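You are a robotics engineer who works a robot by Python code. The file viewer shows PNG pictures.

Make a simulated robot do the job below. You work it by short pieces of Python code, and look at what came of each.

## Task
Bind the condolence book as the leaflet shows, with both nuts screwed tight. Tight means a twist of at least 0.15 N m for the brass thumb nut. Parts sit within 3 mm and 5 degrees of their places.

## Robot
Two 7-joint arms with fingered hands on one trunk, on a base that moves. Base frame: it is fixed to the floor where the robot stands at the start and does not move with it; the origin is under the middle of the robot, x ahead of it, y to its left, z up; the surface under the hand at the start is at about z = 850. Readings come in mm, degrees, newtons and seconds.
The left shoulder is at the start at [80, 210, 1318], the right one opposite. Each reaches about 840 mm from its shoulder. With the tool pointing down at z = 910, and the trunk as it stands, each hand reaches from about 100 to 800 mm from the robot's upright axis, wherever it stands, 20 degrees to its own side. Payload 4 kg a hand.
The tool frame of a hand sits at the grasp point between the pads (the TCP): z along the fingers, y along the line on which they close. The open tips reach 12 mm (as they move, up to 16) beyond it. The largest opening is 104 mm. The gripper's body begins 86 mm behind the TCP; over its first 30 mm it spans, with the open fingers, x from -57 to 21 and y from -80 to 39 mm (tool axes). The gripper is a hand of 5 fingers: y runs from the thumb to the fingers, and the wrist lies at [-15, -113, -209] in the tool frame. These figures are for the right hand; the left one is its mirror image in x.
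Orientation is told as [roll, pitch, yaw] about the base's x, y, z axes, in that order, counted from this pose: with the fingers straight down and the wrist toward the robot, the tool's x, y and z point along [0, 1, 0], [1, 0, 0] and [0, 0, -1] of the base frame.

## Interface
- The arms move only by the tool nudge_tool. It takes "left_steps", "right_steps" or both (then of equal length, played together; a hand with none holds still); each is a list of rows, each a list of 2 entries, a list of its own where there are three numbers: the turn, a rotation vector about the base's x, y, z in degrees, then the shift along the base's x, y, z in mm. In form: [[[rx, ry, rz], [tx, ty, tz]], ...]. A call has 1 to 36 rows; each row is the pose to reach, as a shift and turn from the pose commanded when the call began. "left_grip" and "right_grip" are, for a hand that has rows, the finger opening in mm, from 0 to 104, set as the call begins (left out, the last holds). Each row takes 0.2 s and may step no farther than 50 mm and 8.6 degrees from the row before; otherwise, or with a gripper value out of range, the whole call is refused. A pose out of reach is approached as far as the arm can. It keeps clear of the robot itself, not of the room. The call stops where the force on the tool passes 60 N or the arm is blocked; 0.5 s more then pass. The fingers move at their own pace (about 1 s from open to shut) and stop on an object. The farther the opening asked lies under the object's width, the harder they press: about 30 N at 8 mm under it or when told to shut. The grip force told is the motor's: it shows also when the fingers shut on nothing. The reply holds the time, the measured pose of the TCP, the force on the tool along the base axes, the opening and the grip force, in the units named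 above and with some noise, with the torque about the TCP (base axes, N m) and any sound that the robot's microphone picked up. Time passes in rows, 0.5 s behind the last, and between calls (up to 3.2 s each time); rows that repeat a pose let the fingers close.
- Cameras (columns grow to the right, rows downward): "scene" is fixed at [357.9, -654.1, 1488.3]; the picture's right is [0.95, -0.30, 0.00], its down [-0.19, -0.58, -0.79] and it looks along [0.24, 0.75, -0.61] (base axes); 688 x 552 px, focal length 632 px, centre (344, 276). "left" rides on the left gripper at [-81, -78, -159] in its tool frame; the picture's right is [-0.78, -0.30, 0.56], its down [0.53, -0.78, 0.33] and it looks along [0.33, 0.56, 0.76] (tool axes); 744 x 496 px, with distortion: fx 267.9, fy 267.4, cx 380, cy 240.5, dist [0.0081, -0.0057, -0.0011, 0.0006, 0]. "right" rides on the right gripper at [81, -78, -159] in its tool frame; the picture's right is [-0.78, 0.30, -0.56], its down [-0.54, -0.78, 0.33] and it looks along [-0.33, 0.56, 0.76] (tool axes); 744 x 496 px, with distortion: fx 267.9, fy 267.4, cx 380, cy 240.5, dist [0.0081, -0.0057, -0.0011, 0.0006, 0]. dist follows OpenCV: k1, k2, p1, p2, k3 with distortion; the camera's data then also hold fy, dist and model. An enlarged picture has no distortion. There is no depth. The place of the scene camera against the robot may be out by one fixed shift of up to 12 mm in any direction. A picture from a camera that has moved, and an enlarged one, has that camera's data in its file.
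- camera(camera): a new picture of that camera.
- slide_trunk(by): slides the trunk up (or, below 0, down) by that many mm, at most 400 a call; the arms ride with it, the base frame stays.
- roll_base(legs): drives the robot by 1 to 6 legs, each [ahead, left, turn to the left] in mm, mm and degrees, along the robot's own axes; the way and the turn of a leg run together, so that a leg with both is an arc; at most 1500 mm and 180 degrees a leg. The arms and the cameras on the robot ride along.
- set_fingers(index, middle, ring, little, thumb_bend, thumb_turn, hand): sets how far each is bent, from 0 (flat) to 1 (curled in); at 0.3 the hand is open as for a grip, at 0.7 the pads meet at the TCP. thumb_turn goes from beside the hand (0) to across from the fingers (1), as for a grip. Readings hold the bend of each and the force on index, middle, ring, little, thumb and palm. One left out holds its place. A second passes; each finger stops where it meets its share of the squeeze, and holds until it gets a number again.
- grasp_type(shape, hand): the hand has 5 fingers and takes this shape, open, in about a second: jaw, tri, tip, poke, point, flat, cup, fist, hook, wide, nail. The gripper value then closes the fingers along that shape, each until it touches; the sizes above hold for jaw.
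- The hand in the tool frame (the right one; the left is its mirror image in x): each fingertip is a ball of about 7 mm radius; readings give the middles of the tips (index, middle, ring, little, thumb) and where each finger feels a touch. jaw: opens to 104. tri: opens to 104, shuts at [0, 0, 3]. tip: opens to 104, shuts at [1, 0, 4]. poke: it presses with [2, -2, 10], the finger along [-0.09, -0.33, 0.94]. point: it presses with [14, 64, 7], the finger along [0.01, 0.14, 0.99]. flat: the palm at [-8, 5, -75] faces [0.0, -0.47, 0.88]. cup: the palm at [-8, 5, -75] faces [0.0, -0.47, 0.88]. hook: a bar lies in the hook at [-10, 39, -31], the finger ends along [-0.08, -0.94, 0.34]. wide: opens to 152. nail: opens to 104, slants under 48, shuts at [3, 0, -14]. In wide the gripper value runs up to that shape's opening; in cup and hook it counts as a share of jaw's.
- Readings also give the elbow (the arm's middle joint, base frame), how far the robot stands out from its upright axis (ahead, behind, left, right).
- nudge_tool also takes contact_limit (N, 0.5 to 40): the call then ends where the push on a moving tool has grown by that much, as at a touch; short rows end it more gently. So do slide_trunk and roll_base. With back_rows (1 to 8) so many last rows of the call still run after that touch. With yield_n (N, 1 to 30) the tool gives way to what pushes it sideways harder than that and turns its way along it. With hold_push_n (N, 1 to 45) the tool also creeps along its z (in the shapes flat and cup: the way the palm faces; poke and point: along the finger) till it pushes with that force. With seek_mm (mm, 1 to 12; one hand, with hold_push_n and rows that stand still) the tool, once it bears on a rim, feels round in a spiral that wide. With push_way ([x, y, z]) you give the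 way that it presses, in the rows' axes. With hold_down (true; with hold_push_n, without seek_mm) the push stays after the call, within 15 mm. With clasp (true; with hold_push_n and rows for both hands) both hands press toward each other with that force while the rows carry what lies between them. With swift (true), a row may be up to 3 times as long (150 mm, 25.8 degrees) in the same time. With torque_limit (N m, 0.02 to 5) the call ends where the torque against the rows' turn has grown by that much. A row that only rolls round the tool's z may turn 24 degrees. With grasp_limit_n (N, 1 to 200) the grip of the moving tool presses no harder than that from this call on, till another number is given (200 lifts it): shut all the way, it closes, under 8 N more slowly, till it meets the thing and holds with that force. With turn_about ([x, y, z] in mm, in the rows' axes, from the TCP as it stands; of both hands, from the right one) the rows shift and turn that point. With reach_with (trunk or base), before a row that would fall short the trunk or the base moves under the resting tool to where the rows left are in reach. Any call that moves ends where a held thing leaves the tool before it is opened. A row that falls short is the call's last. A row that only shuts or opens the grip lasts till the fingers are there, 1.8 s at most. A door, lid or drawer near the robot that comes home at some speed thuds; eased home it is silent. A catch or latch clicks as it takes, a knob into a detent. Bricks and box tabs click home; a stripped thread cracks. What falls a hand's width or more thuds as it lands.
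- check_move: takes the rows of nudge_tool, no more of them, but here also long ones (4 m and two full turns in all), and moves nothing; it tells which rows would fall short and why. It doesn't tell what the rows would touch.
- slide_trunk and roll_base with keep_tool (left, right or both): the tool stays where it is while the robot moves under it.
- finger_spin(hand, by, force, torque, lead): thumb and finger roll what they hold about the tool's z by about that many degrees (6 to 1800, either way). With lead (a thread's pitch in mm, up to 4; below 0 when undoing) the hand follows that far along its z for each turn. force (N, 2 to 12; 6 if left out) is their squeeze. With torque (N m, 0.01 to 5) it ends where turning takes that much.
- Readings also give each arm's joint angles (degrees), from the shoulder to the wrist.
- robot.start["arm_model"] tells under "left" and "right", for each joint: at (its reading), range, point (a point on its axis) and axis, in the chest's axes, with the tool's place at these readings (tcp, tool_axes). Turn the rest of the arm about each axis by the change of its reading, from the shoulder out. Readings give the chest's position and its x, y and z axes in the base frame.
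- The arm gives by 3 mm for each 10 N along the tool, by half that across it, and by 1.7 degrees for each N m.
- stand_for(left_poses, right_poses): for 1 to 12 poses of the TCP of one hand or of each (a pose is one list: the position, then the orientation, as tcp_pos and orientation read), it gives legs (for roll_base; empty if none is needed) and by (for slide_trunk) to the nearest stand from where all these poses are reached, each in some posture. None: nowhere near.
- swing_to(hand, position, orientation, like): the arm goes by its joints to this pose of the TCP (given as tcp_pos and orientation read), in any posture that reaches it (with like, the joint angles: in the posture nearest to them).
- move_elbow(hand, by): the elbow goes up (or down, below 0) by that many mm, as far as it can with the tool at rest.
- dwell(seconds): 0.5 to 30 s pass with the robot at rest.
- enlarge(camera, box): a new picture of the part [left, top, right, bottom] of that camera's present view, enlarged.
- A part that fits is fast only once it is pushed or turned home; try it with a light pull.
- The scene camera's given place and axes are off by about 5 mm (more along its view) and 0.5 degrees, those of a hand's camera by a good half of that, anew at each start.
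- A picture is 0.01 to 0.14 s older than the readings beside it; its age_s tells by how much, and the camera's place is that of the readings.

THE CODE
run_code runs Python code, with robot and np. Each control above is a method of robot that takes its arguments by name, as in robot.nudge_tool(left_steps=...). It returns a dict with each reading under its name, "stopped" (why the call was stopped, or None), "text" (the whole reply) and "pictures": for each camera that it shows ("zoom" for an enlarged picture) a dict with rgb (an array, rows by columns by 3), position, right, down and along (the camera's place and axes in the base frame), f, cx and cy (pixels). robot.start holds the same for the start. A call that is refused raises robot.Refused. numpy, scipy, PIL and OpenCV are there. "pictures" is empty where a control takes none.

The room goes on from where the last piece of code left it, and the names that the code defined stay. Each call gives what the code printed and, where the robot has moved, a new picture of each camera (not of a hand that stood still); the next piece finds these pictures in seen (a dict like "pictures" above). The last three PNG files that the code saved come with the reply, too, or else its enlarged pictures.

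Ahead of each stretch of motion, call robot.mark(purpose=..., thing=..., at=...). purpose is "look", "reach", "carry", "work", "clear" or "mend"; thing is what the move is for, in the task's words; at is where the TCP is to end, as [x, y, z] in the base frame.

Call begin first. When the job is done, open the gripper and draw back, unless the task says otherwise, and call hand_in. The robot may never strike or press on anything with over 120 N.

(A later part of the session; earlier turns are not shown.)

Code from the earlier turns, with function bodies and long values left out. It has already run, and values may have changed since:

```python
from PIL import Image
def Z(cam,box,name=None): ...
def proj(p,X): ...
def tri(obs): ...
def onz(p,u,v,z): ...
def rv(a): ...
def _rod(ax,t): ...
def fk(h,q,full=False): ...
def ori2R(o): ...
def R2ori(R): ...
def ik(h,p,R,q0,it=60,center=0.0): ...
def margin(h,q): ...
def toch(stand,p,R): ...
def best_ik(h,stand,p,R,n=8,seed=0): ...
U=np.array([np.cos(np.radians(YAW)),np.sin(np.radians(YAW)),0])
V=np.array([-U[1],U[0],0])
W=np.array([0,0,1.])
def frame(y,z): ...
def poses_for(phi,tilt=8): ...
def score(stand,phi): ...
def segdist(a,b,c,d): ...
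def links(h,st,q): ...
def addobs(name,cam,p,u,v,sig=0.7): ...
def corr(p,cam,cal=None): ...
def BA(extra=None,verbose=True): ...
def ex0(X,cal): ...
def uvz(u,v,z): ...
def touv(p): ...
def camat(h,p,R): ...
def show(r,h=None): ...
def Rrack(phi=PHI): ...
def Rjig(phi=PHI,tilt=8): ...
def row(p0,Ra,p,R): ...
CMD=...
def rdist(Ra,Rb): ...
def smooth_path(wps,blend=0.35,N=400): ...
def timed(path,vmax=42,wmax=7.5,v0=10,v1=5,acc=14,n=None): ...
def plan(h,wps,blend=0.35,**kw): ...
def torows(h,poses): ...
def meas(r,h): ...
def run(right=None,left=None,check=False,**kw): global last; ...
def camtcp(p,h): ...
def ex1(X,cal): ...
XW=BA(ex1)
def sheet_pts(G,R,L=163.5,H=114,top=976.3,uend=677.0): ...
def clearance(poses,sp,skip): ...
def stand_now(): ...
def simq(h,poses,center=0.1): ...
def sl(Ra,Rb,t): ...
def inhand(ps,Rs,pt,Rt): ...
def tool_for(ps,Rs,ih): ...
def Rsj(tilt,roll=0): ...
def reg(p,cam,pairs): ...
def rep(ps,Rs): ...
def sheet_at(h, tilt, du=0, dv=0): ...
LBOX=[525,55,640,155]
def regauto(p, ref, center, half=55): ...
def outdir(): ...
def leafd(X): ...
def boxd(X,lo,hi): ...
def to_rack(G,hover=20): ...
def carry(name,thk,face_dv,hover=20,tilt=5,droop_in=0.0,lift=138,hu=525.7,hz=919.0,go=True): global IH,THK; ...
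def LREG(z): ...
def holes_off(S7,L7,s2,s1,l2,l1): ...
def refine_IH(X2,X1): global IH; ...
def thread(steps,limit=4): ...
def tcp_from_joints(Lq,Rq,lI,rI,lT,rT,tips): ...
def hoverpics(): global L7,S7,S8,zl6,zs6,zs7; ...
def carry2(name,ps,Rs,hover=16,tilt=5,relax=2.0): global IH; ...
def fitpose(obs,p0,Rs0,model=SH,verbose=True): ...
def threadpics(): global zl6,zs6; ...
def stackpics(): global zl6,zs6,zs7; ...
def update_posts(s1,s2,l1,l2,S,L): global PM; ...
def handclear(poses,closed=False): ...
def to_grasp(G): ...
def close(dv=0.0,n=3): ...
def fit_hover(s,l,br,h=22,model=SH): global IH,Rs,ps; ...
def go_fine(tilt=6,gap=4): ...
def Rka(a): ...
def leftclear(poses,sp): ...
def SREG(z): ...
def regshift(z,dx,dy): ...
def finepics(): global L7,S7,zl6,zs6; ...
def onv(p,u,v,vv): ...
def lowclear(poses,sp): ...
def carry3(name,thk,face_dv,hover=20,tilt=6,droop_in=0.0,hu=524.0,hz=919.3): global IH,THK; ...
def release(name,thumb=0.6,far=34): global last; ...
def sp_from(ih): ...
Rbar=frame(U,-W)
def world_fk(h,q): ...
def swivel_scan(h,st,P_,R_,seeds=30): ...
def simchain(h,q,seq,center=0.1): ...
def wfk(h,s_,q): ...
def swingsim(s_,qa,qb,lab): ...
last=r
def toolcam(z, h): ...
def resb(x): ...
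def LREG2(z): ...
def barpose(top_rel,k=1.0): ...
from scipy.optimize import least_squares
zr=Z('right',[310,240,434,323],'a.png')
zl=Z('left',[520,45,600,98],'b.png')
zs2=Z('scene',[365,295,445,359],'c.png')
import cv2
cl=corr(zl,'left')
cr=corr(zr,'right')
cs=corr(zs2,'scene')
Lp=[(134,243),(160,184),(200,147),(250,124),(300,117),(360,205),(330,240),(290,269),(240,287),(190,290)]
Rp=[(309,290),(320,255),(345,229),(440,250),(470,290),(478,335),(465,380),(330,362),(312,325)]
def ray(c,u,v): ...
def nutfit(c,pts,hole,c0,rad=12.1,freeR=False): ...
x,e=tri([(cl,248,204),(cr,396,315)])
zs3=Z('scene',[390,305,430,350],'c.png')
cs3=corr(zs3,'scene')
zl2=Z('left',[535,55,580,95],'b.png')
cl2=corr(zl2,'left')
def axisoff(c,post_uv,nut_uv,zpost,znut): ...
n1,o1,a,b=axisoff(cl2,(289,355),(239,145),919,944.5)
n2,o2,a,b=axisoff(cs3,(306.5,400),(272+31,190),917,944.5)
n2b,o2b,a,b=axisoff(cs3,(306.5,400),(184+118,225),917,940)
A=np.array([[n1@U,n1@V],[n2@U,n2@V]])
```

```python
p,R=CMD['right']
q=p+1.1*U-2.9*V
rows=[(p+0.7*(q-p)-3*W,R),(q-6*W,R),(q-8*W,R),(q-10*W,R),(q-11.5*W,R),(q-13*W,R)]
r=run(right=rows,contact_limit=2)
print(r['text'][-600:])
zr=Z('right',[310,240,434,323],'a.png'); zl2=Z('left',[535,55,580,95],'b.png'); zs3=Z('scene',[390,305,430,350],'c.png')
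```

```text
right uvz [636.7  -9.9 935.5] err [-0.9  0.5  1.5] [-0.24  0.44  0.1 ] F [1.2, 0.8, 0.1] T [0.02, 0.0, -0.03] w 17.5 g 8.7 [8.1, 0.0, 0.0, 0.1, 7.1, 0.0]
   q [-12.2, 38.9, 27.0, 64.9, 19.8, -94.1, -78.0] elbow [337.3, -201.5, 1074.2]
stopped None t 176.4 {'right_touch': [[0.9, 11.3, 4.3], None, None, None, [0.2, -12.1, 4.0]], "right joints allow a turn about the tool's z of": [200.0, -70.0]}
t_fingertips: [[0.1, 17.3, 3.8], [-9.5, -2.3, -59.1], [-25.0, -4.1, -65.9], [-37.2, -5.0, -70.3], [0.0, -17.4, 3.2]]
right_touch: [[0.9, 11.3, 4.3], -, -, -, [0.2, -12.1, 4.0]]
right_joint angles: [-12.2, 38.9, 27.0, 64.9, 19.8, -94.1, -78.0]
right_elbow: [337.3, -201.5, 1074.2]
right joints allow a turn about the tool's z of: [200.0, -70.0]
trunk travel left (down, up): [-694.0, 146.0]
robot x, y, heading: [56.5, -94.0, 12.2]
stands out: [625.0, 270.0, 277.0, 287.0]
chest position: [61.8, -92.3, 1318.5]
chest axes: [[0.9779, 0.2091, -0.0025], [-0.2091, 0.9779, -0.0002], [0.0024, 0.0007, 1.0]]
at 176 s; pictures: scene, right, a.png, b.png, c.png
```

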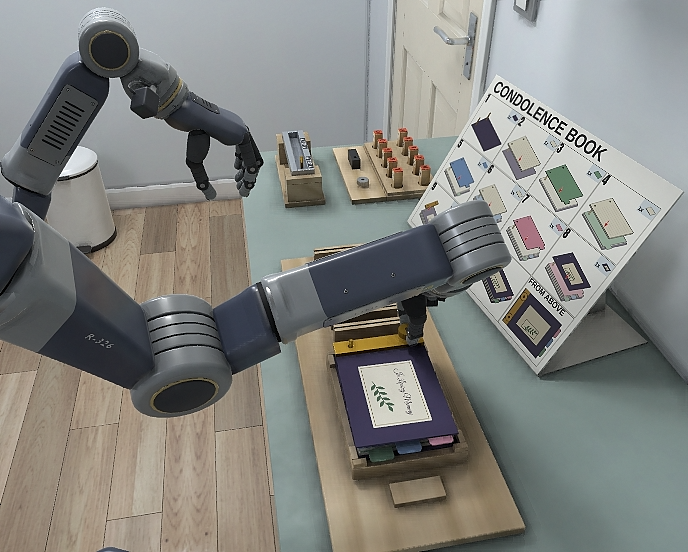

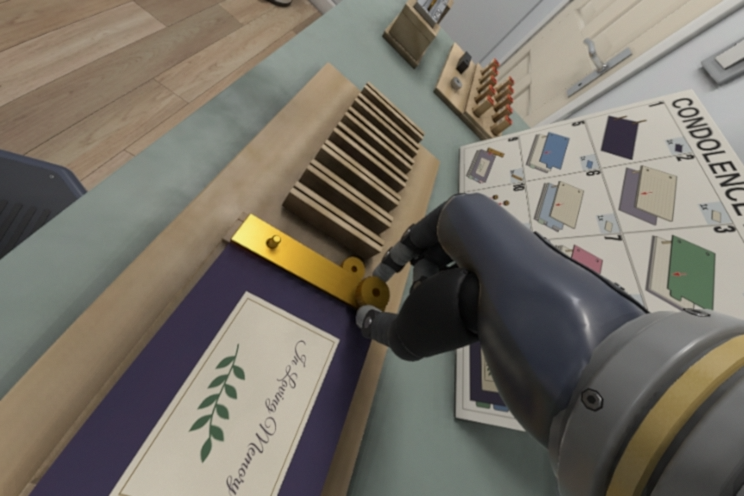

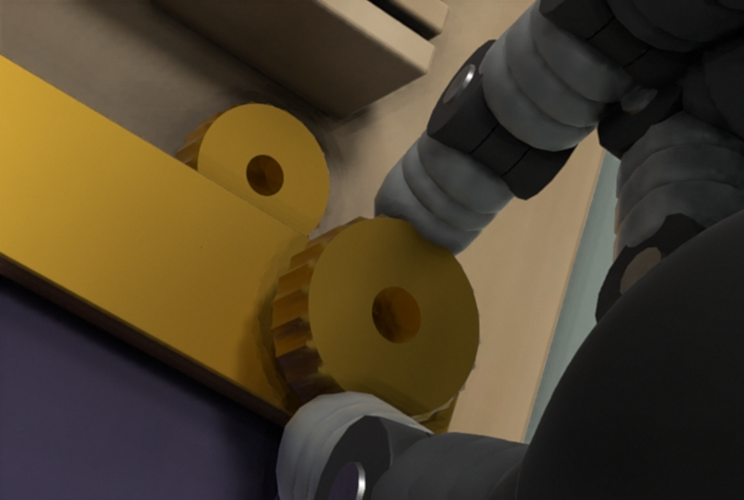

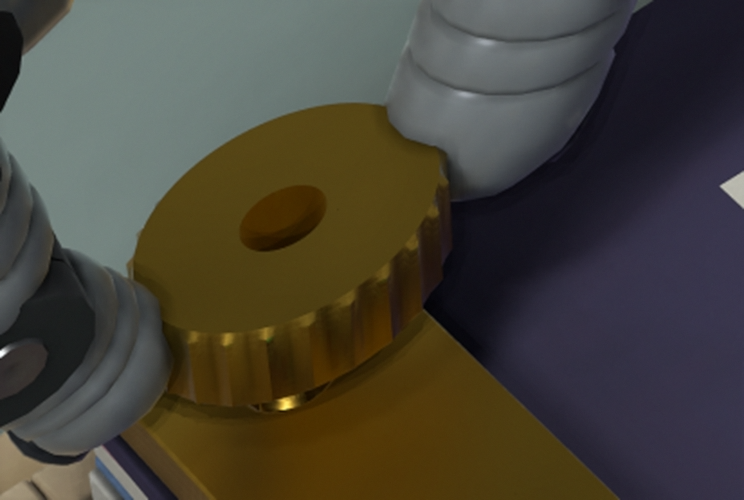

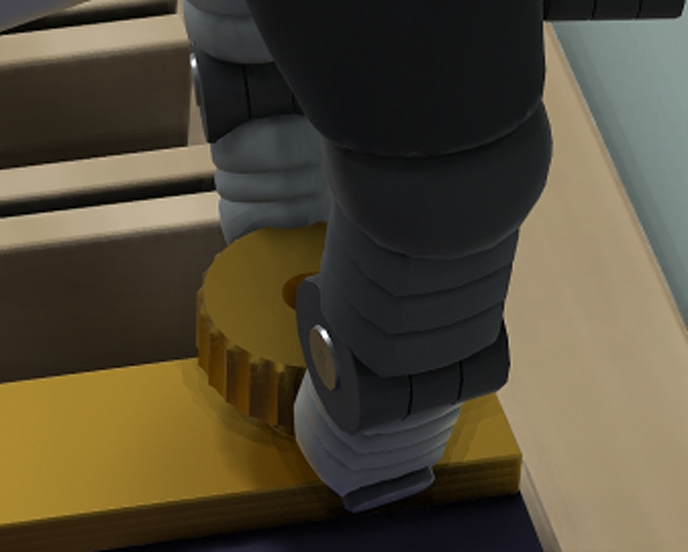

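```python
cl2=corr(zl2,'left'); cs3=corr(zs3,'scene'); cr=corr(zr,'right')
x,e=tri([(cl2,283,218),(cr,397,314)]); print(touv(x),e)
print('L nut',touv(onz(cl2,283,218,932)), 'S',touv(onz(cs3,283+31,292,932)))
p,R=CMD['right']
robot.mark(purpose='work',thing='brass thumb nut',at=list(map(float,p-10*W)))
r=run(right=[(p,R)]*3,hold_push_n=3)
print(r['text'][:900])
zl2=Z('left',[535,55,580,95],'b.png'); zs3=Z('scene',[390,305,430,350],'c.png')
```

```text
[634.37 -10.74 934.3 ] [0.07, 0.07]
L nut [636.79 -11.66 932.  ] S [635.07  -8.86 932.  ]
right uvz [635.3  -9.7 934.1] err [-2.3  0.7  0.1] [-0.24  0.44  0.1 ] F [0.9, 1.2, 3.9] T [0.03, -0.01, -0.03] w 17.1 g 8.1 [8.4, 0.1, 0.1, 0.1, 7.4, 0.1]
   q [-12.1, 38.8, 27.0, 64.6, 19.9, -93.7, -78.2] elbow [334.2, -201.7, 1073.3]
stopped None t 177.1 {'left_mean force': [-0.05, 0.04, 0.16], 'right_mean force': [0.69, 1.01, 1.05], 'right_touch': [[0.1, 11.9, 4.5], None, None, None, [0.4, -12.0, 3.0]], "right joints allow a turn about the tool's z of": [200.0, -70.0]}
time: 177.1
left_tcp_pos: [440.7, 133.5, 1052.5]
left_orientation: [0.1, 0.0, 0.0]
left_contact_force: [0.3, -0.1, 0.2]
left_mean force: [-0.05, 0.04, 0.16]
left_torque: [-0.01, 0.01, 0.02]
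left_width: 28.7
left_grip_force: 0.1
left_shape: jaw
left_bend: [0.58, 0.58, 0.59, 0.58, 0.58, 1.0]
left_finger forces: [0.0, 0.1, 0.0, 0.1, 0.0, 0.1]
left_fingertips: [[-5.7, 22.3, 4.8], [11.0, 22.1, 3.6], [27.0, 22.1, -0.1], [42.0, 25.1, -11.9], [0.2, -23.7, 2.8]]
left_joint angles: [-2.0, 13.8, -6.1, 125.5, 3.6, -102.0, -1.9]
left_elbow: [143.8, 138.2, 1021.8]
right_tcp_pos: [628.3, -94.7, 934.1]
right_orientation: [0.4, 0.3, 82.4]
right_contact_force: [0.9, 1.2, 3.9]
right_mean force: [0.69, 1.01, 1.05]
right_torque: [0.03, -0.01, -0.03]
right_width: 17.1
right_grip_force: 8.1
right_shape: tip
right_bend: [0.62, 1.0, 1.0, 1.0, 0.63, 1.0]
right_finger forces: [8.4, 0.1, 0.1, 0.1, 7.4, 0.1]
right_f
at 177 s; pictures: scene, b.png, c.png
```

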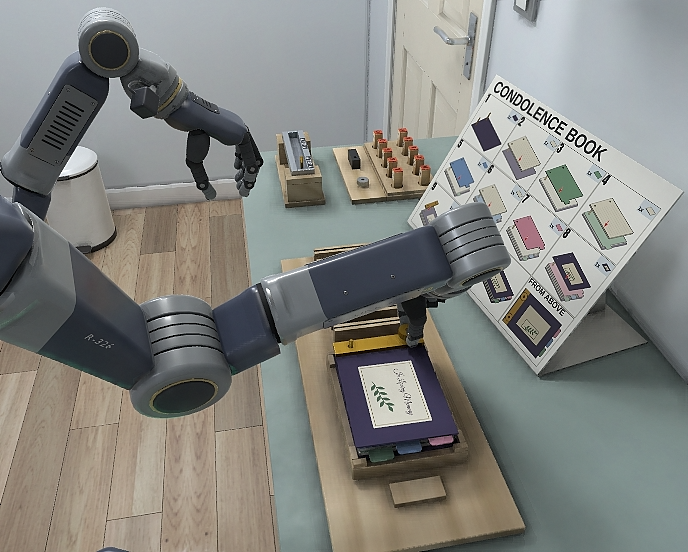

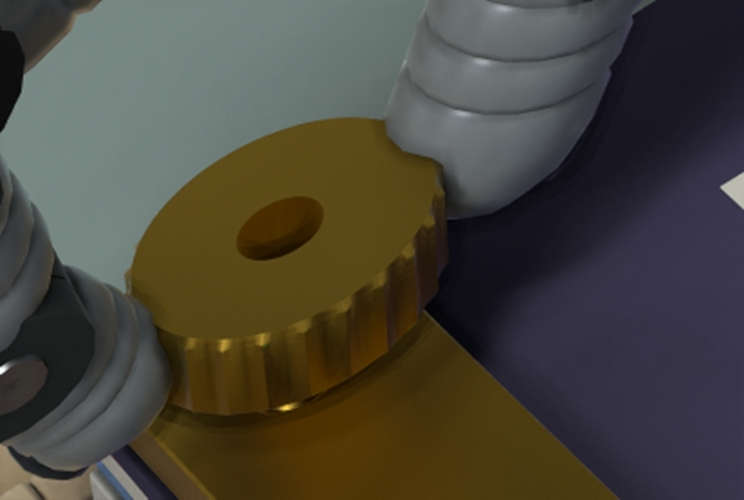

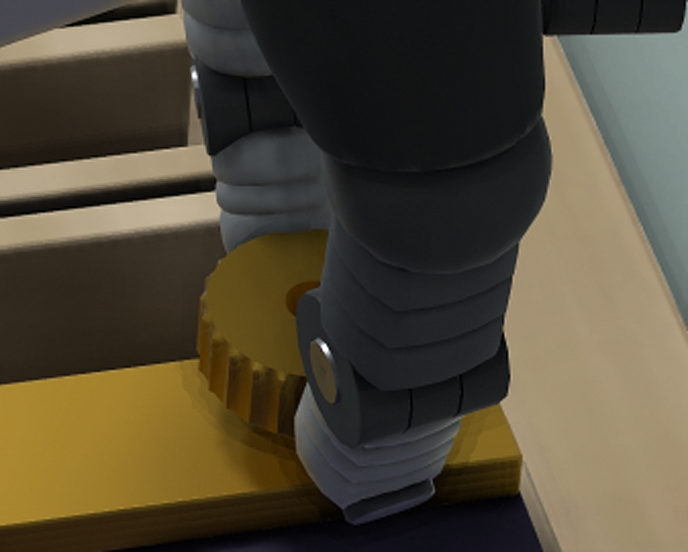

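```python
zr=Z('right',[335,262,415,326],'a.png'); cr=corr(zr,'right'); cl2=corr(zl2,'left'); cs3=corr(zs3,'scene')
Lp=[(133,272),(150,225),(200,170),(260,135),(340,118),(432,200),(412,245),(360,292),(290,325),(215,338),(170,331)]
for rad in (11.9,12.0,12.2):
    x,f=nutfit(cl2,Lp,(280,228),uvz(635,-10,932),rad=rad); print(rad,touv(x[:3]),np.degrees(x[3:]),f)
# control: nut A flat on the board in the left camera
zA=Z('left',[520,110,565,150],'c.png')
```

```text
11.9 [638.28 -12.13 929.71] [-1.95 -1.07] [-0.03 -0.16 -0.    0.12 -0.06 -0.05  0.19  0.06 -0.17 -0.05  0.16  0.07  0.06  0.  ]
12.0 [640.68 -13.1  927.33] [-1.95 -1.07] [-0.03 -0.17 -0.    0.12 -0.06 -0.05  0.19  0.06 -0.17 -0.06  0.16  0.07  0.06  0.  ]
12.2 [645.47 -15.03 922.57] [-1.95 -1.07] [-0.04 -0.17 -0.    0.12 -0.06 -0.06  0.19  0.06 -0.17 -0.06  0.16  0.07  0.06  0.  ]
at 177 s; pictures: a.png, c.png
```

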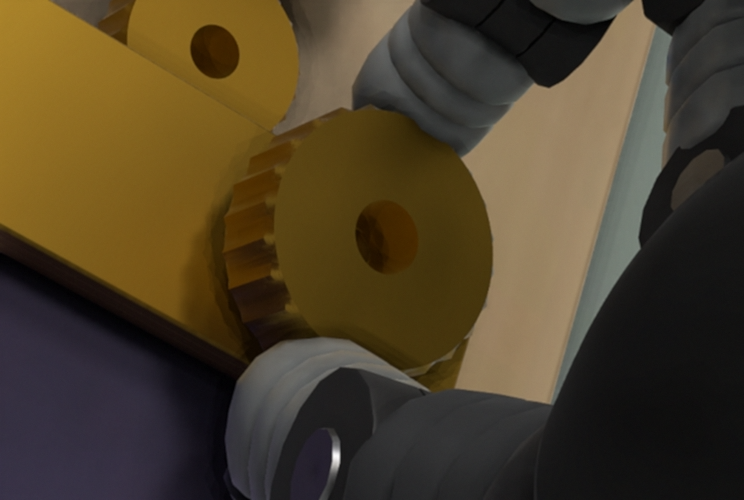

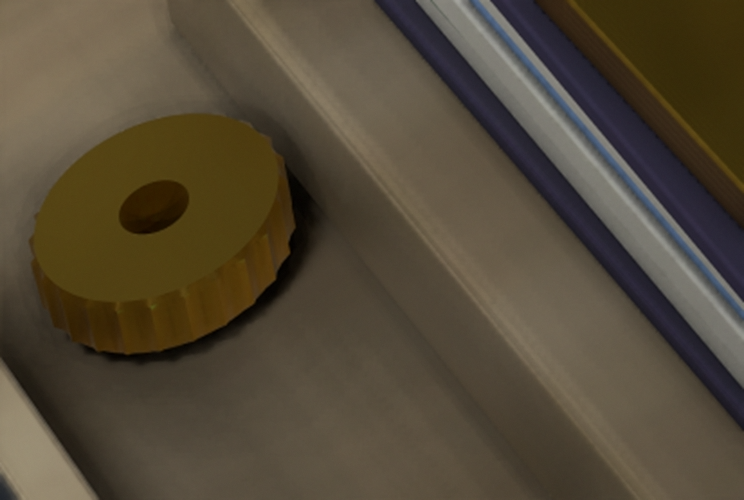

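```python
def spin(h,**kw):
    global last
    r=robot.finger_spin(hand=h,**kw)
    t=r['text']
    keep=[l for l in t.split('\n') if not l.startswith(('left_' if h=='right' else 'right_','trunk','robot x','stands','chest'))]
    print('\n'.join(keep))
    last=r
    p,R=meas(r,h); print('uvz',touv(p))
    return r
r=spin('right',by=360,force=6,lead=1.0,torque=0.2)
zr=Z('right',[335,262,415,326],'a.png'); zl2=Z('left',[535,55,580,95],'b.png'); zs3=Z('scene',[390,305,430,350],'c.png')
```

```text
time: 197.6
right_tcp_pos: [629.2, -95.0, 931.1]
right_orientation: [0.4, 0.3, 82.4]
right_contact_force: [-0.1, 0.3, -0.4]
right_torque: [-0.02, -0.01, -0.01]
right_width: 22.7
right_grip_force: 0.1
right_shape: tip
right_bend: [0.6, 0.95, 0.98, 0.99, 0.64, 1.0]
right_finger forces: [0.0, 0.0, 0.0, 0.0, 0.0, 0.0]
right_fingertips: [[6.6, 20.8, 5.0], [-8.3, -3.5, -50.8], [-24.8, -6.2, -59.3], [-37.1, -7.2, -64.6], [-6.8, -20.0, 3.9]]
right_joint angles: [-12.1, 38.7, 27.0, 64.5, 19.9, -93.5, -78.3]
right_elbow: [336.5, -202.3, 1074.6]
fingers rolled: 366.0
strokes: 10
uvz [636.26  -9.84 931.1 ]
at 198 s; pictures: scene, right, a.png, b.png, c.png
```

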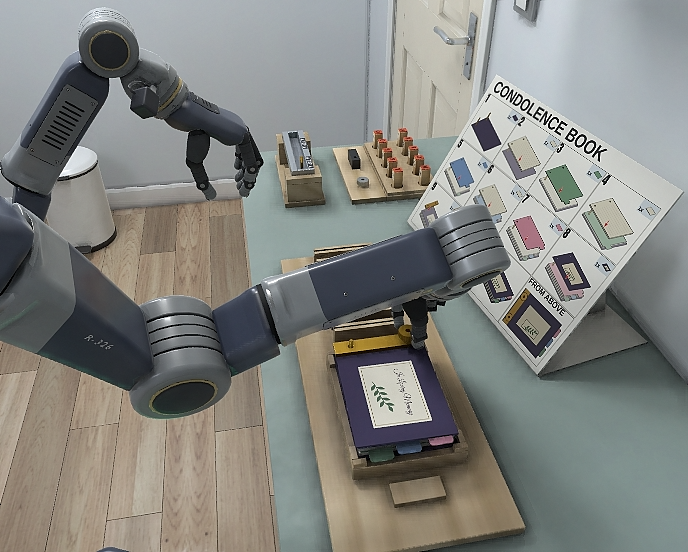

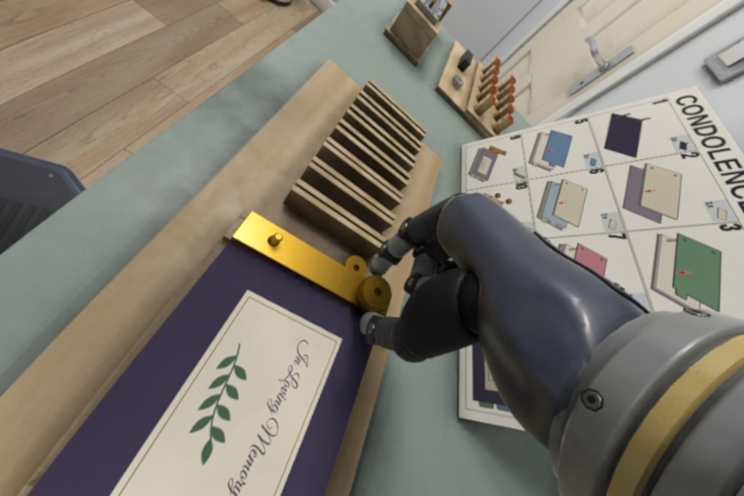

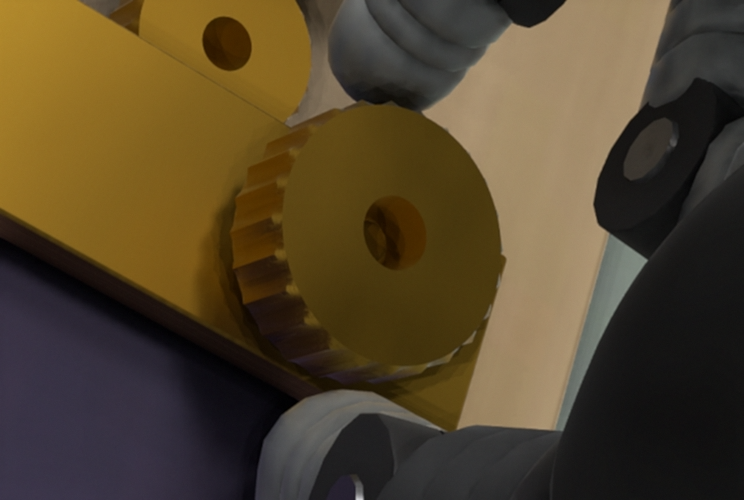

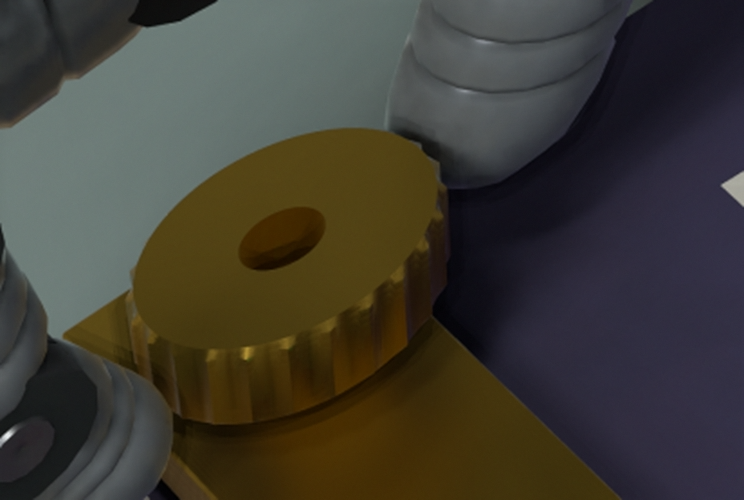

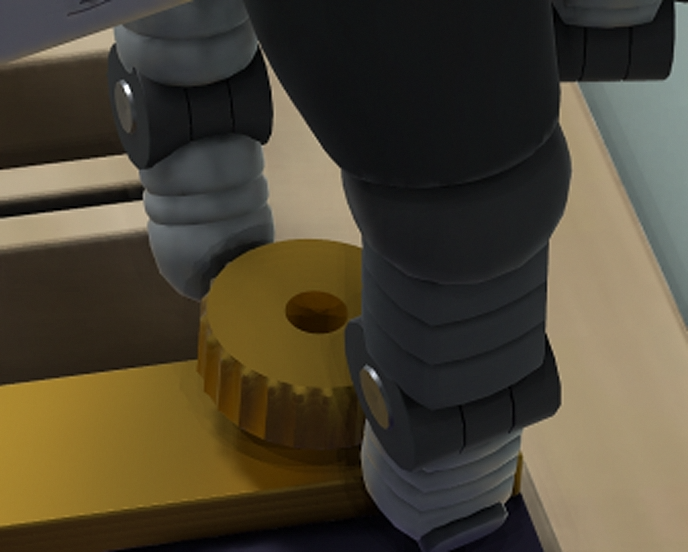

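```python
def zon(c,u,v,axis):
    P,d=ray(c,u,v); a=axis.copy()
    t=((a-P)[:2]@d[:2])/(d[:2]@d[:2]); X=P+t*d
    return round(float(X[2]),2), round(float(np.cross(d[:2]/np.linalg.norm(d[:2]),(X-a)[:2])),2)
axL=uvz(634.4,-10.2,0); axS=uvz(635.0,-9.85,0)
cl2=corr(zl2,'left'); cs3=corr(zs3,'scene')
print('L before',zon(cl2,280,228,axL),'after',zon(cl2,282,238.5,axL))
print('S before',zon(cs3,316.5,299,axS),'after',zon(cs3,316.5,312,axS))
print(touv(cl2['position']))
# nut thickness from the scene picture
top=onz(cs3,300,386,931.5); print([(h,proj(cs3,top-h*W)[0].round(0)) for h in (8,9,10)])
print('bar top edge L', proj(cl2,uvz(634.4,-10.2,914.3)))
```

```text
L before (933.56, -0.38) after (932.32, -0.45)
S before (931.89, -0.09) after (930.01, -0.22)
[ 353.35  102.73 1212.51]
[(8, array([295., 440.])), (9, array([295., 447.])), (10, array([294., 454.]))]
bar top edge L [[291.38 391.14]]
at 198 s; pictures: none, as the robot has not moved
```

```python
r=spin('right',by=1080,force=6,lead=0.8,torque=0.2)
zr=Z('right',[335,262,415,326],'a.png'); zl2=Z('left',[535,55,580,95],'b.png'); zs3=Z('scene',[390,305,430,350],'c.png')
```

```text
time: 252.1
right_tcp_pos: [618.8, -108.5, 929.5]
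right_orientation: [0.4, 0.2, -96.5]
right_contact_force: [0.7, 0.3, 0.3]
right_mean force: [-0.86, 0.47, 0.08]
right_torque: [0.02, 0.0, 0.01]
right_width: 0.0
right_grip_force: 8.7
right_shape: tip
right_bend: [0.7, 1.0, 1.0, 1.0, 0.7, 1.0]
right_finger forces: [0.0, 0.1, 0.1, 0.0, 0.1, 0.1]
right_fingertips: [[1.7, 2.5, 3.8], [-8.3, -2.6, -58.8], [-24.8, -5.2, -64.6], [-37.4, -4.1, -70.3], [-3.2, -5.1, 3.0]]
right_joint angles: [-34.6, 54.2, 37.9, 40.7, -62.9, -105.6, 115.4]
right_elbow: [332.5, -103.6, 1132.3]
fingers rolled: 872.0
strokes: 19
stopped: the grip shut on nothing
uvz [627.76 -24.61 929.5 ]
at 253 s; pictures: scene, right, a.png, b.png, c.png
```

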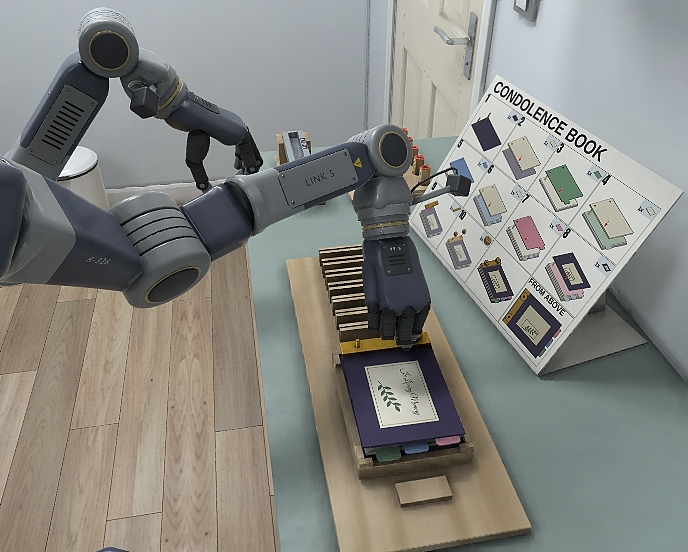

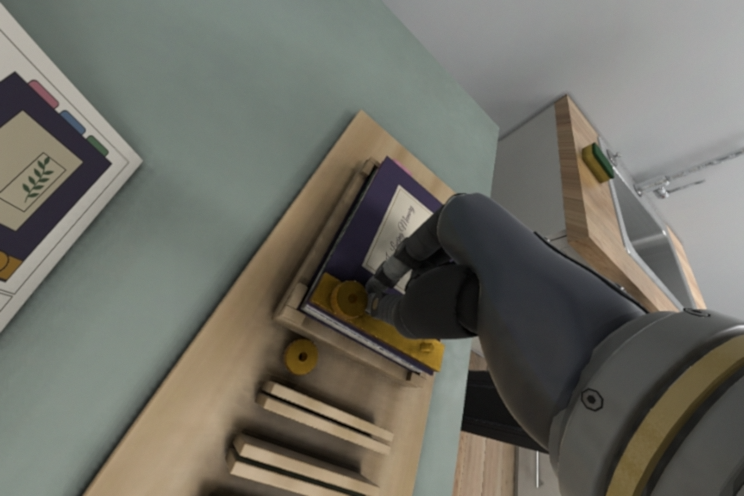

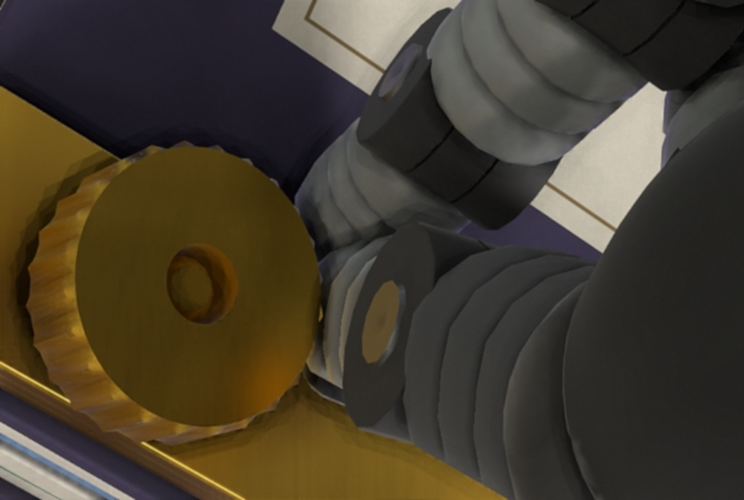

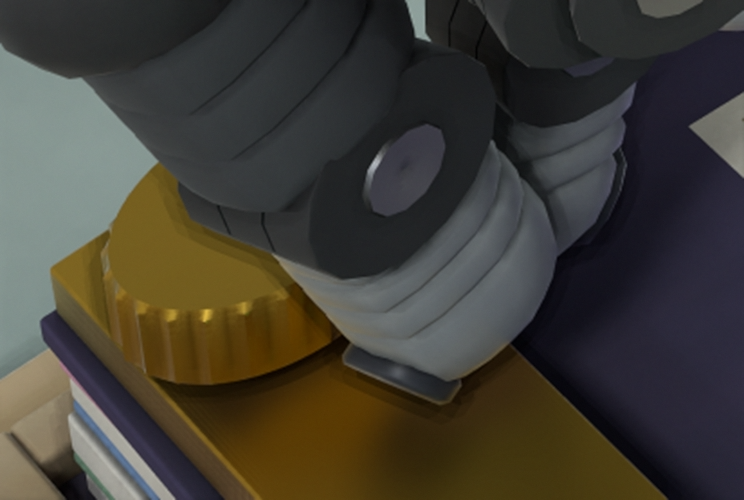

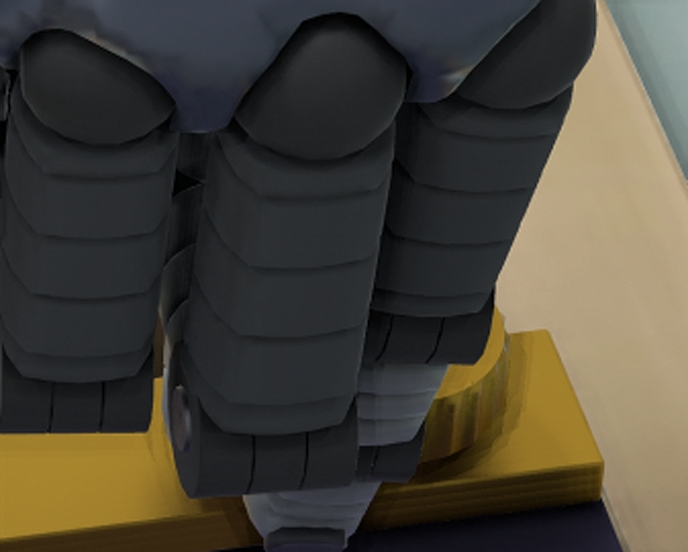

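```python
print(r['text'])
zs=Z('scene',[280,230,560,455],'a.png'); zl=Z('left',LBOX,'b.png'); zr0=Z('right',[260,230,460,400],'c.png')
for j in robot.start['arm_model']['right']['joints'] if 'joints' in robot.start['arm_model']['right'] else []: print(j['range'])
```

```text
time: 252.1
left_tcp_pos: [439.8, 133.9, 1053.2]
left_orientation: [0.1, 0.0, 0.0]
left_contact_force: [-0.7, -0.4, -0.5]
left_mean force: [0.04, -0.06, 0.02]
left_torque: [-0.03, -0.01, 0.01]
left_width: 28.7
left_grip_force: 0.1
left_shape: jaw
left_bend: [0.58, 0.58, 0.59, 0.58, 0.58, 1.0]
left_finger forces: [0.2, 0.1, 0.0, 0.0, 0.0, 0.0]
left_fingertips: [[-5.7, 22.3, 4.8], [11.0, 22.1, 3.6], [27.0, 22.1, -0.1], [42.0, 25.1, -11.9], [0.2, -23.7, 2.8]]
left_joint angles: [-2.0, 13.8, -6.1, 125.4, 3.6, -102.0, -1.9]
left_elbow: [143.8, 138.2, 1021.8]
right_tcp_pos: [618.8, -108.5, 929.5]
right_orientation: [0.4, 0.2, -96.5]
right_contact_force: [0.7, 0.3, 0.3]
right_mean force: [-0.86, 0.47, 0.08]
right_torque: [0.02, 0.0, 0.01]
right_width: 0.0
right_grip_force: 8.7
right_shape: tip
right_bend: [0.7, 1.0, 1.0, 1.0, 0.7, 1.0]
right_finger forces: [0.0, 0.1, 0.1, 0.0, 0.1, 0.1]
right_fingertips: [[1.7, 2.5, 3.8], [-8.3, -2.6, -58.8], [-24.8, -5.2, -64.6], [-37.4, -4.1, -70.3], [-3.2, -5.1, 3.0]]
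right_joint angles: [-34.6, 54.2, 37.9, 40.7, -62.9, -105.6, 115.4]
right_elbow: [332.5, -103.6, 1132.3]
trunk travel left (down, up): [-694.0, 146.0]
robot x, y, heading: [56.5, -94.0, 12.2]
stands out: [612.0, 270.0, 277.0, 299.0]
chest position: [61.6, -92.0, 1318.5]
chest axes: [[0.9779, 0.209, -0.0024], [-0.209, 0.9779, -0.0005], [0.0023, 0.001, 1.0]]
fingers rolled: 872.0
strokes: 19
stopped: the grip shut on nothing
at 253 s; pictures: a.png, b.png, c.png
```

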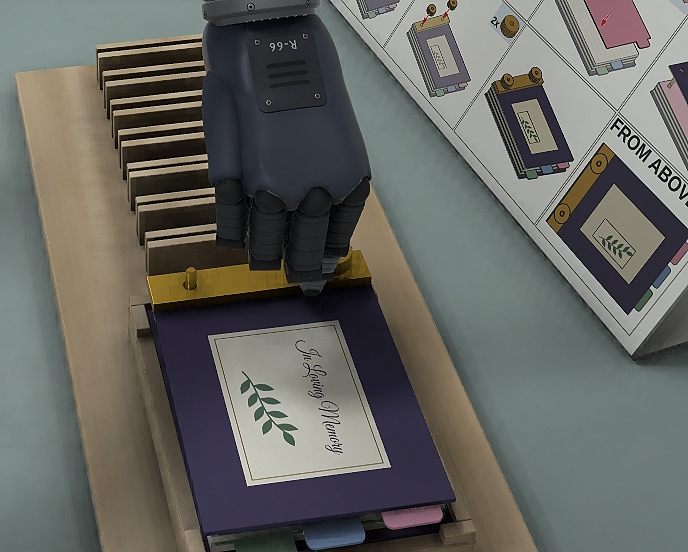

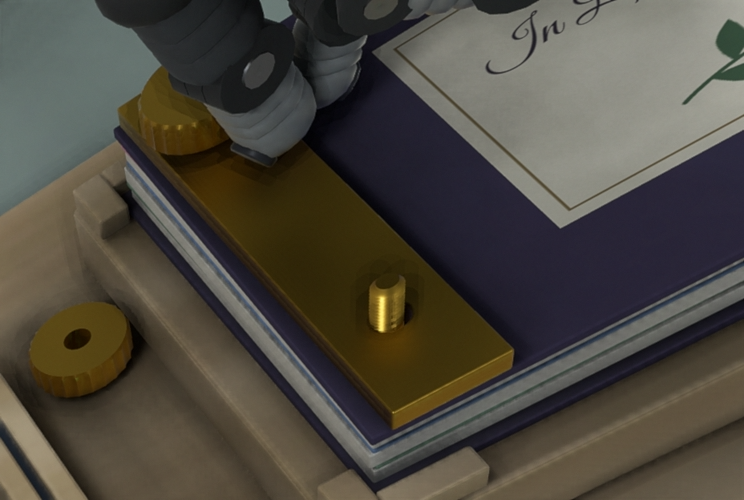

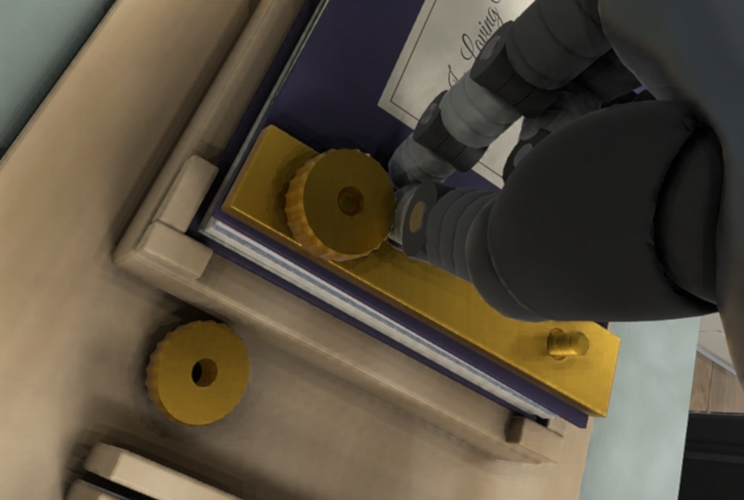

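```python
cl=corr(zl,'left'); cs=corr(zs,'scene'); cr0=corr(zr0,'right')
for nm,a,b,z_ in [('nutA',(84,358),(77,339),870.8),('p1top',(402,312),(387,281),926),('label corner',(577,258),(562,227),909.5),('label corner2',(383,78),(373,51),909.5),('bar corner',(528,385),(513,350),914.3),('bar c2',(407,448),(392,414),914.3),('bar far',(121,137),(118,110),914.3)]:
    A=touv(onz(cl,*a,z_)); B=touv(onz(cl,*b,z_)); print(nm,A,B,(B-A).round(1))
zr=Z('right',[320,262,400,326],'a.png'); cr=corr(zr,'right')
zl2=Z('left',[535,55,580,95],'b.png'); cl2=corr(zl2,'left')
zs3=Z('scene',[395,310,440,355],'c.png'); cs3=corr(zs3,'scene')
print(robot.start['arm_model']['right'])
```

```text
nutA [634.57  25.46 870.8 ] [641.74  24.12 870.8 ] [ 7.2 -1.3  0. ]
p1top [556.82 -10.89 926.  ] [565.58 -12.68 926.  ] [ 8.8 -1.8  0. ]
label corner [559.44 -44.54 909.5 ] [568.08 -46.67 909.5 ] [ 8.6 -2.1  0. ]
label corner2 [629.5 -45.2 909.5] [638.36 -47.69 909.5 ] [ 8.9 -2.5  0. ]
bar corner [534.72 -22.05 914.3 ] [543.71 -24.33 914.3 ] [ 9.  -2.3  0. ]
bar c2 [534.45  -0.47 914.3 ] [543.51  -2.42 914.3 ] [ 9.1 -1.9  0. ]
bar far [654.44   1.   914.3 ] [663.1   -2.25 914.3 ] [ 8.7 -3.2  0. ]
{'at': [-41.31, 54.64, 30.87, 111.81, -36.78, -115.4, -16.29], 'range': [[-107.0, 107.0], [-66.0, 124.0], [-147.0, 147.0], [2.0, 147.0], [-164.0, 164.0], [-115.0, 115.0], [-172.0, 172.0]], 'point': [[76.6, -210.8, 70.2], [76.7, -210.8, 0.2], [132.0, -162.3, -51.8], [246.7, -48.0, -186.9], [271.5, -82.0, -98.3], [359.4, -133.8, 78.3], [401.7, -133.7, 22.6]], 'axis': [[0.0025, 0.0006, -1.0], [0.6601, -0.7511, 0.0012], [0.614, 0.5387, -0.5768], [0.3447, -0.8405, -0.4181], [0.4311, -0.2539, 0.8658], [-0.2233, -0.9598, -0.1703], [0.6048, 0.0006, -0.7964]], 'slides': [False, False, False, False, False, False, False], 'tcp':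 [473.7, -118.6, -130.5], 'tool_axes': [[-0.0001, 1.0, 0.0007], [1.0, 0.0001, 0.0038], [0.0038, 0.0007, -1.0]]}
at 253 s; pictures: a.png, b.png, c.png
```

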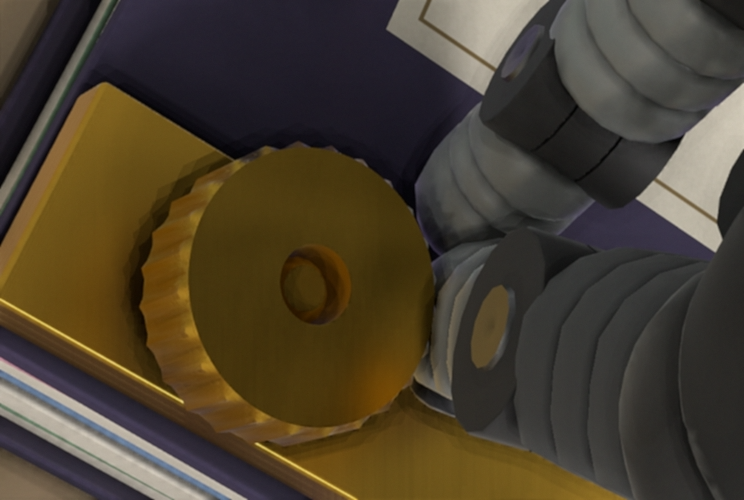

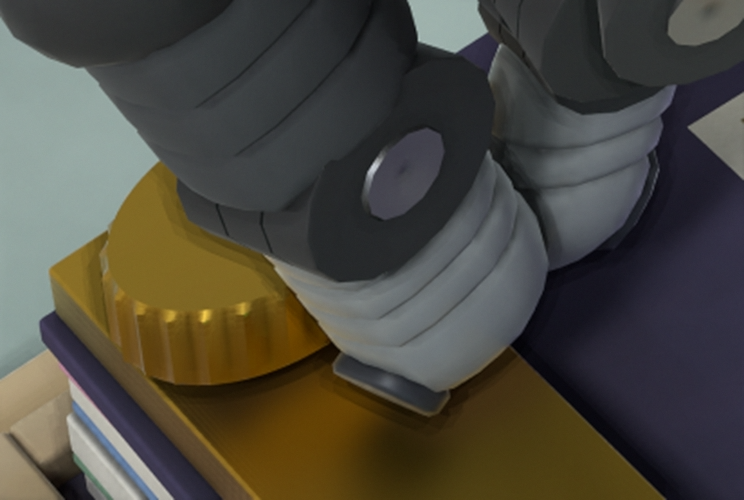

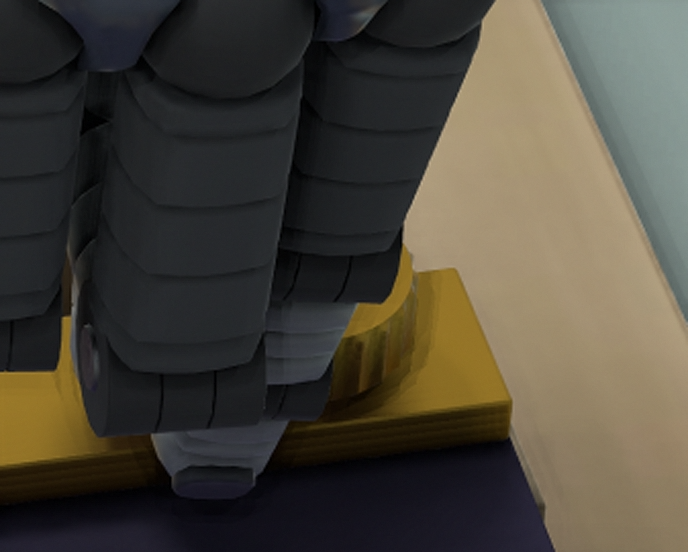

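```python
def circ(c,pts,z_):
    X=np.array([touv(onz(c,u,v,z_))[:2] for u,v in pts])
    s=least_squares(lambda x: np.linalg.norm(X-x[:2],axis=1)-x[2],np.r_[X.mean(0),12]); return s.x.round(2)
top=[(112,283),(140,304),(180,311),(240,305),(285,285),(108,240),(125,200),(160,165)]
for z_ in (924,926,928,930): print(z_,circ(cl2,top,z_), touv(onz(cr,315,284,z_)))
# bar corners in both cams for registration
print('L far corner',touv(onz(cl2,50,267,914.3)),'R',touv(onz(cr,0,297,914.3)), 'R near corner',touv(onz(cr,103,83,914.3)),'S',touv(onz(cs3,457,268,914.3)),touv(onz(cs3,511,401,914.3)))
print('R p1top',touv(onz(cr0,580,344,926)),'R p2top?',touv(onz(cr,304,283,926)))
print('R bar corners',touv(onz(cr0,222,207,914.3)),touv(onz(cr0,272,125,914.3)),touv(onz(cr0,607,413,914.3)),touv(onz(cr0,619,340,914.3)))
```

```text
924 [645.9  -13.47  11.58] [642.35 -14.69 924.  ]
926 [643.86 -12.66  11.5 ] [643.15 -13.87 926.  ]
928 [641.81 -11.85  11.42] [643.96 -13.06 928.  ]
930 [639.76 -11.04  11.34] [644.77 -12.24 930.  ]
L far corner [663.82  -2.52 914.3 ] R [664.68  -3.09 914.3 ] R near corner [665.27 -24.66 914.3 ] S [665.31  -0.66 914.3 ] [665.14 -22.29 914.3 ]
R p1top [567.96 -12.67 926.  ] R p2top? [644.14 -13.43 926.  ]
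R bar corners [666.62  -1.75 914.3 ] [665.04 -24.89 914.3 ] [543.45  -4.23 914.3 ] [543.97 -24.49 914.3 ]
at 253 s; pictures: none, as the robot has not moved
```

```python
zA=Z('right',[275,330,335,380],'a.png'); cA=corr(zA,'right')
Image.fromarray(np.clip((zA['rgb']/255.)**0.6*255,0,255).astype(np.uint8)).save('a.png')
zB=Z('left',[520,105,560,140],'b.png'); cB=corr(zB,'left')
Image.fromarray(np.clip((zB['rgb']/255.)**0.6*255,0,255).astype(np.uint8)).save('b.png')
zC=Z('left',[535,62,565,88],'c.png'); cC=corr(zC,'left')
Image.fromarray(np.clip((zC['rgb']/255.)**0.6*255,0,255).astype(np.uint8)).save('c.png')
P=np.array(cA['position']); d=uvz(641.7,24.1,871)-P; print(d, np.degrees(np.arctan2(np.hypot(*d[:2]),-d[2])))
```

```text
[ -70.16  -19.04 -217.61] 18.4731733853832
at 253 s; pictures: a.png, b.png, c.png
```

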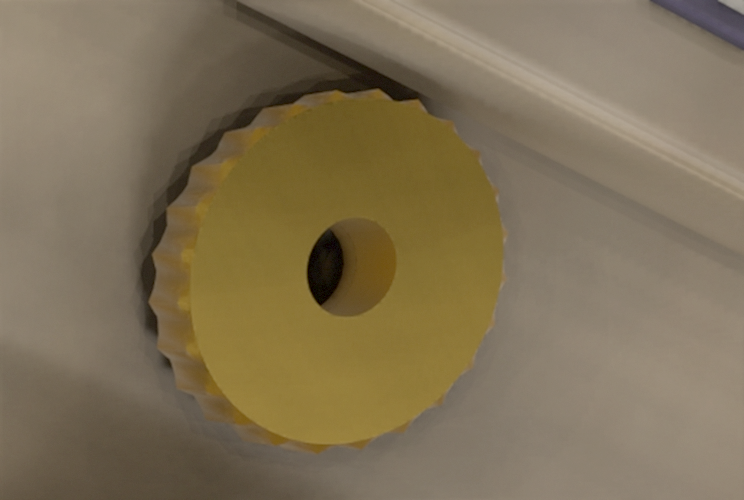

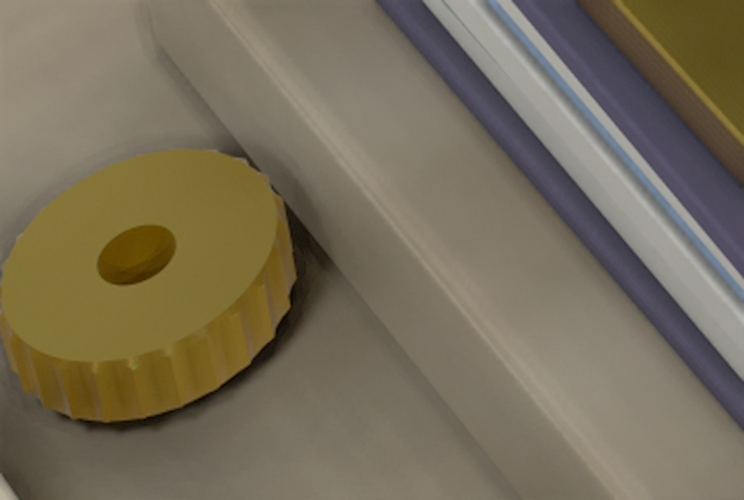

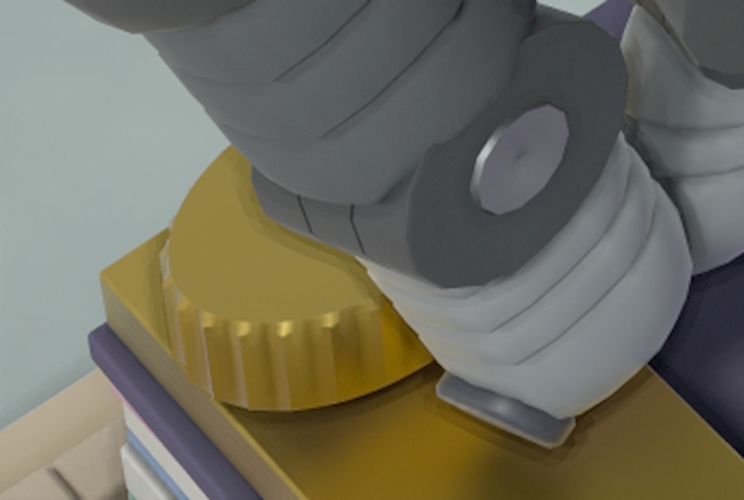

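```python
zt=871.5
c0=onz(cA,352,267,zt); print(touv(c0))
def rad(u,v,z_,c=cA,c0=c0): return np.linalg.norm((onz(c,u,v,z_)-c0)[:2])
print('hole r',[round(rad(u,v,zt),2) for u,v in [(396,262),(307,272),(355,217),(348,317)]])
print('face r',[round(rad(u,v,zt),2) for u,v in [(191,290),(503,255),(330,444),(370,97)]])
for h in (8,9,10,11,12,13,14):
    print(h,'hole bottom r',[round(rad(u,v,zt-h),2) for u,v in [(343,262),(331,229),(322,303)]],'knurl bottom r',[round(rad(u,v,zt-h),2) for u,v in [(149,300),(155,252),(158,348),(167,208)]])
print('knurl top r',[round(rad(u,v,zt),2) for u,v in [(508,237),(482,160),(493,322)]])
```

```text
[640.12  24.37 871.5 ]
hole r [np.float64(3.43), np.float64(3.44), np.float64(3.51), np.float64(3.47)]
face r [np.float64(12.02), np.float64(12.03), np.float64(12.05), np.float64(12.14)]
8 hole bottom r [np.float64(1.99), np.float64(2.84), np.float64(2.66)] knurl bottom r [np.float64(12.89), np.float64(12.75), np.float64(12.83), np.float64(12.92)]
9 hole bottom r [np.float64(2.33), np.float64(2.95), np.float64(2.77)] knurl bottom r [np.float64(12.62), np.float64(12.48), np.float64(12.59), np.float64(12.67)]
10 hole bottom r [np.float64(2.66), np.float64(3.09), np.float64(2.91)] knurl bottom r [np.float64(12.35), np.float64(12.21), np.float64(12.35), np.float64(12.42)]
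11 hole bottom r [np.float64(3.0), np.float64(3.27), np.float64(3.08)] knurl bottom r [np.float64(12.09), np.float64(11.94), np.float64(12.12), np.float64(12.17)]
12 hole bottom r [np.float64(3.33), np.float64(3.46), np.float64(3.28)] knurl bottom r [np.float64(11.82), np.float64(11.67), np.float64(11.89), np.float64(11.91)]
13 hole bottom r [np.float64(3.67), np.float64(3.68), np.float64(3.5)] knurl bottom r [np.float64(11.56), np.float64(11.39), np.float64(11.66), np.float64(11.66)]
14 hole bottom r [np.float64(4.01), np.float64(3.91), np.float64(3.73)] knurl bottom r [np.float64(11.29), np.float64(11.12), np.float64(11.43), np.float64(11.42)]
knurl top r [np.float64(12.48), np.float64(12.33), np.float64(12.29)]
at 253 s; pictures: none, as the robot has not moved
```

```python
p,R=meas(r,'right'); CMD['right']=(p,R)
N2=uvz(644.2,-12.8,926.3)
wps=[(p+np.array([0,0,22])-1.0*U-1.0*V,sl(R,Rbar,0.02)),(uvz(644.2,-12.8,954),Rbar)]
rows=plan('right',wps)
res=run(right=rows,check=True)
for x in simq('right',rows)[::2]: print(x)
for p_,R_ in rows[:4]: print(touv(p_).round(0),R2ori(R_).round(0))
```

```text
15 rows every row is in reach
right fingertips at the last pose, as now bent (base frame): [[642.0, -97.0, 950.0], [631.0, -107.0, 1005.0], [627.0, -123.0, 1013.0], [624.0, -133.0, 1019.0], [630.0, -101.0, 951.0]]
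([-36, 55, 41, 43, -67, -106, 112], 0, [329.0, -96.0, 1134.0])
([-42, 53, 46, 52, -72, -100, 98], 0, [305.0, -87.0, 1127.0])
([-47, 50, 50, 60, -73, -92, 84], 0, [281.0, -84.0, 1115.0])
([-51, 46, 53, 67, -70, -85, 70], 0, [261.0, -87.0, 1104.0])
([-54, 43, 55, 74, -65, -78, 54], 0, [246.0, -94.0, 1093.0])
([-55, 40, 57, 80, -56, -73, 38], 0, [237.0, -104.0, 1083.0])
([-55, 38, 57, 83, -45, -69, 22], 0, [235.0, -114.0, 1075.0])
([-54, 37, 57, 85, -40, -68, 14], 0, [236.0, -119.0, 1072.0])
[627. -25. 944.] [  0.   0. -95.]
[628. -25. 952.] [  0.   0. -90.]
[629. -24. 952.] [  0.   0. -83.]
[630. -23. 952.] [  0.   0. -76.]
at 253 s; pictures: scene
```

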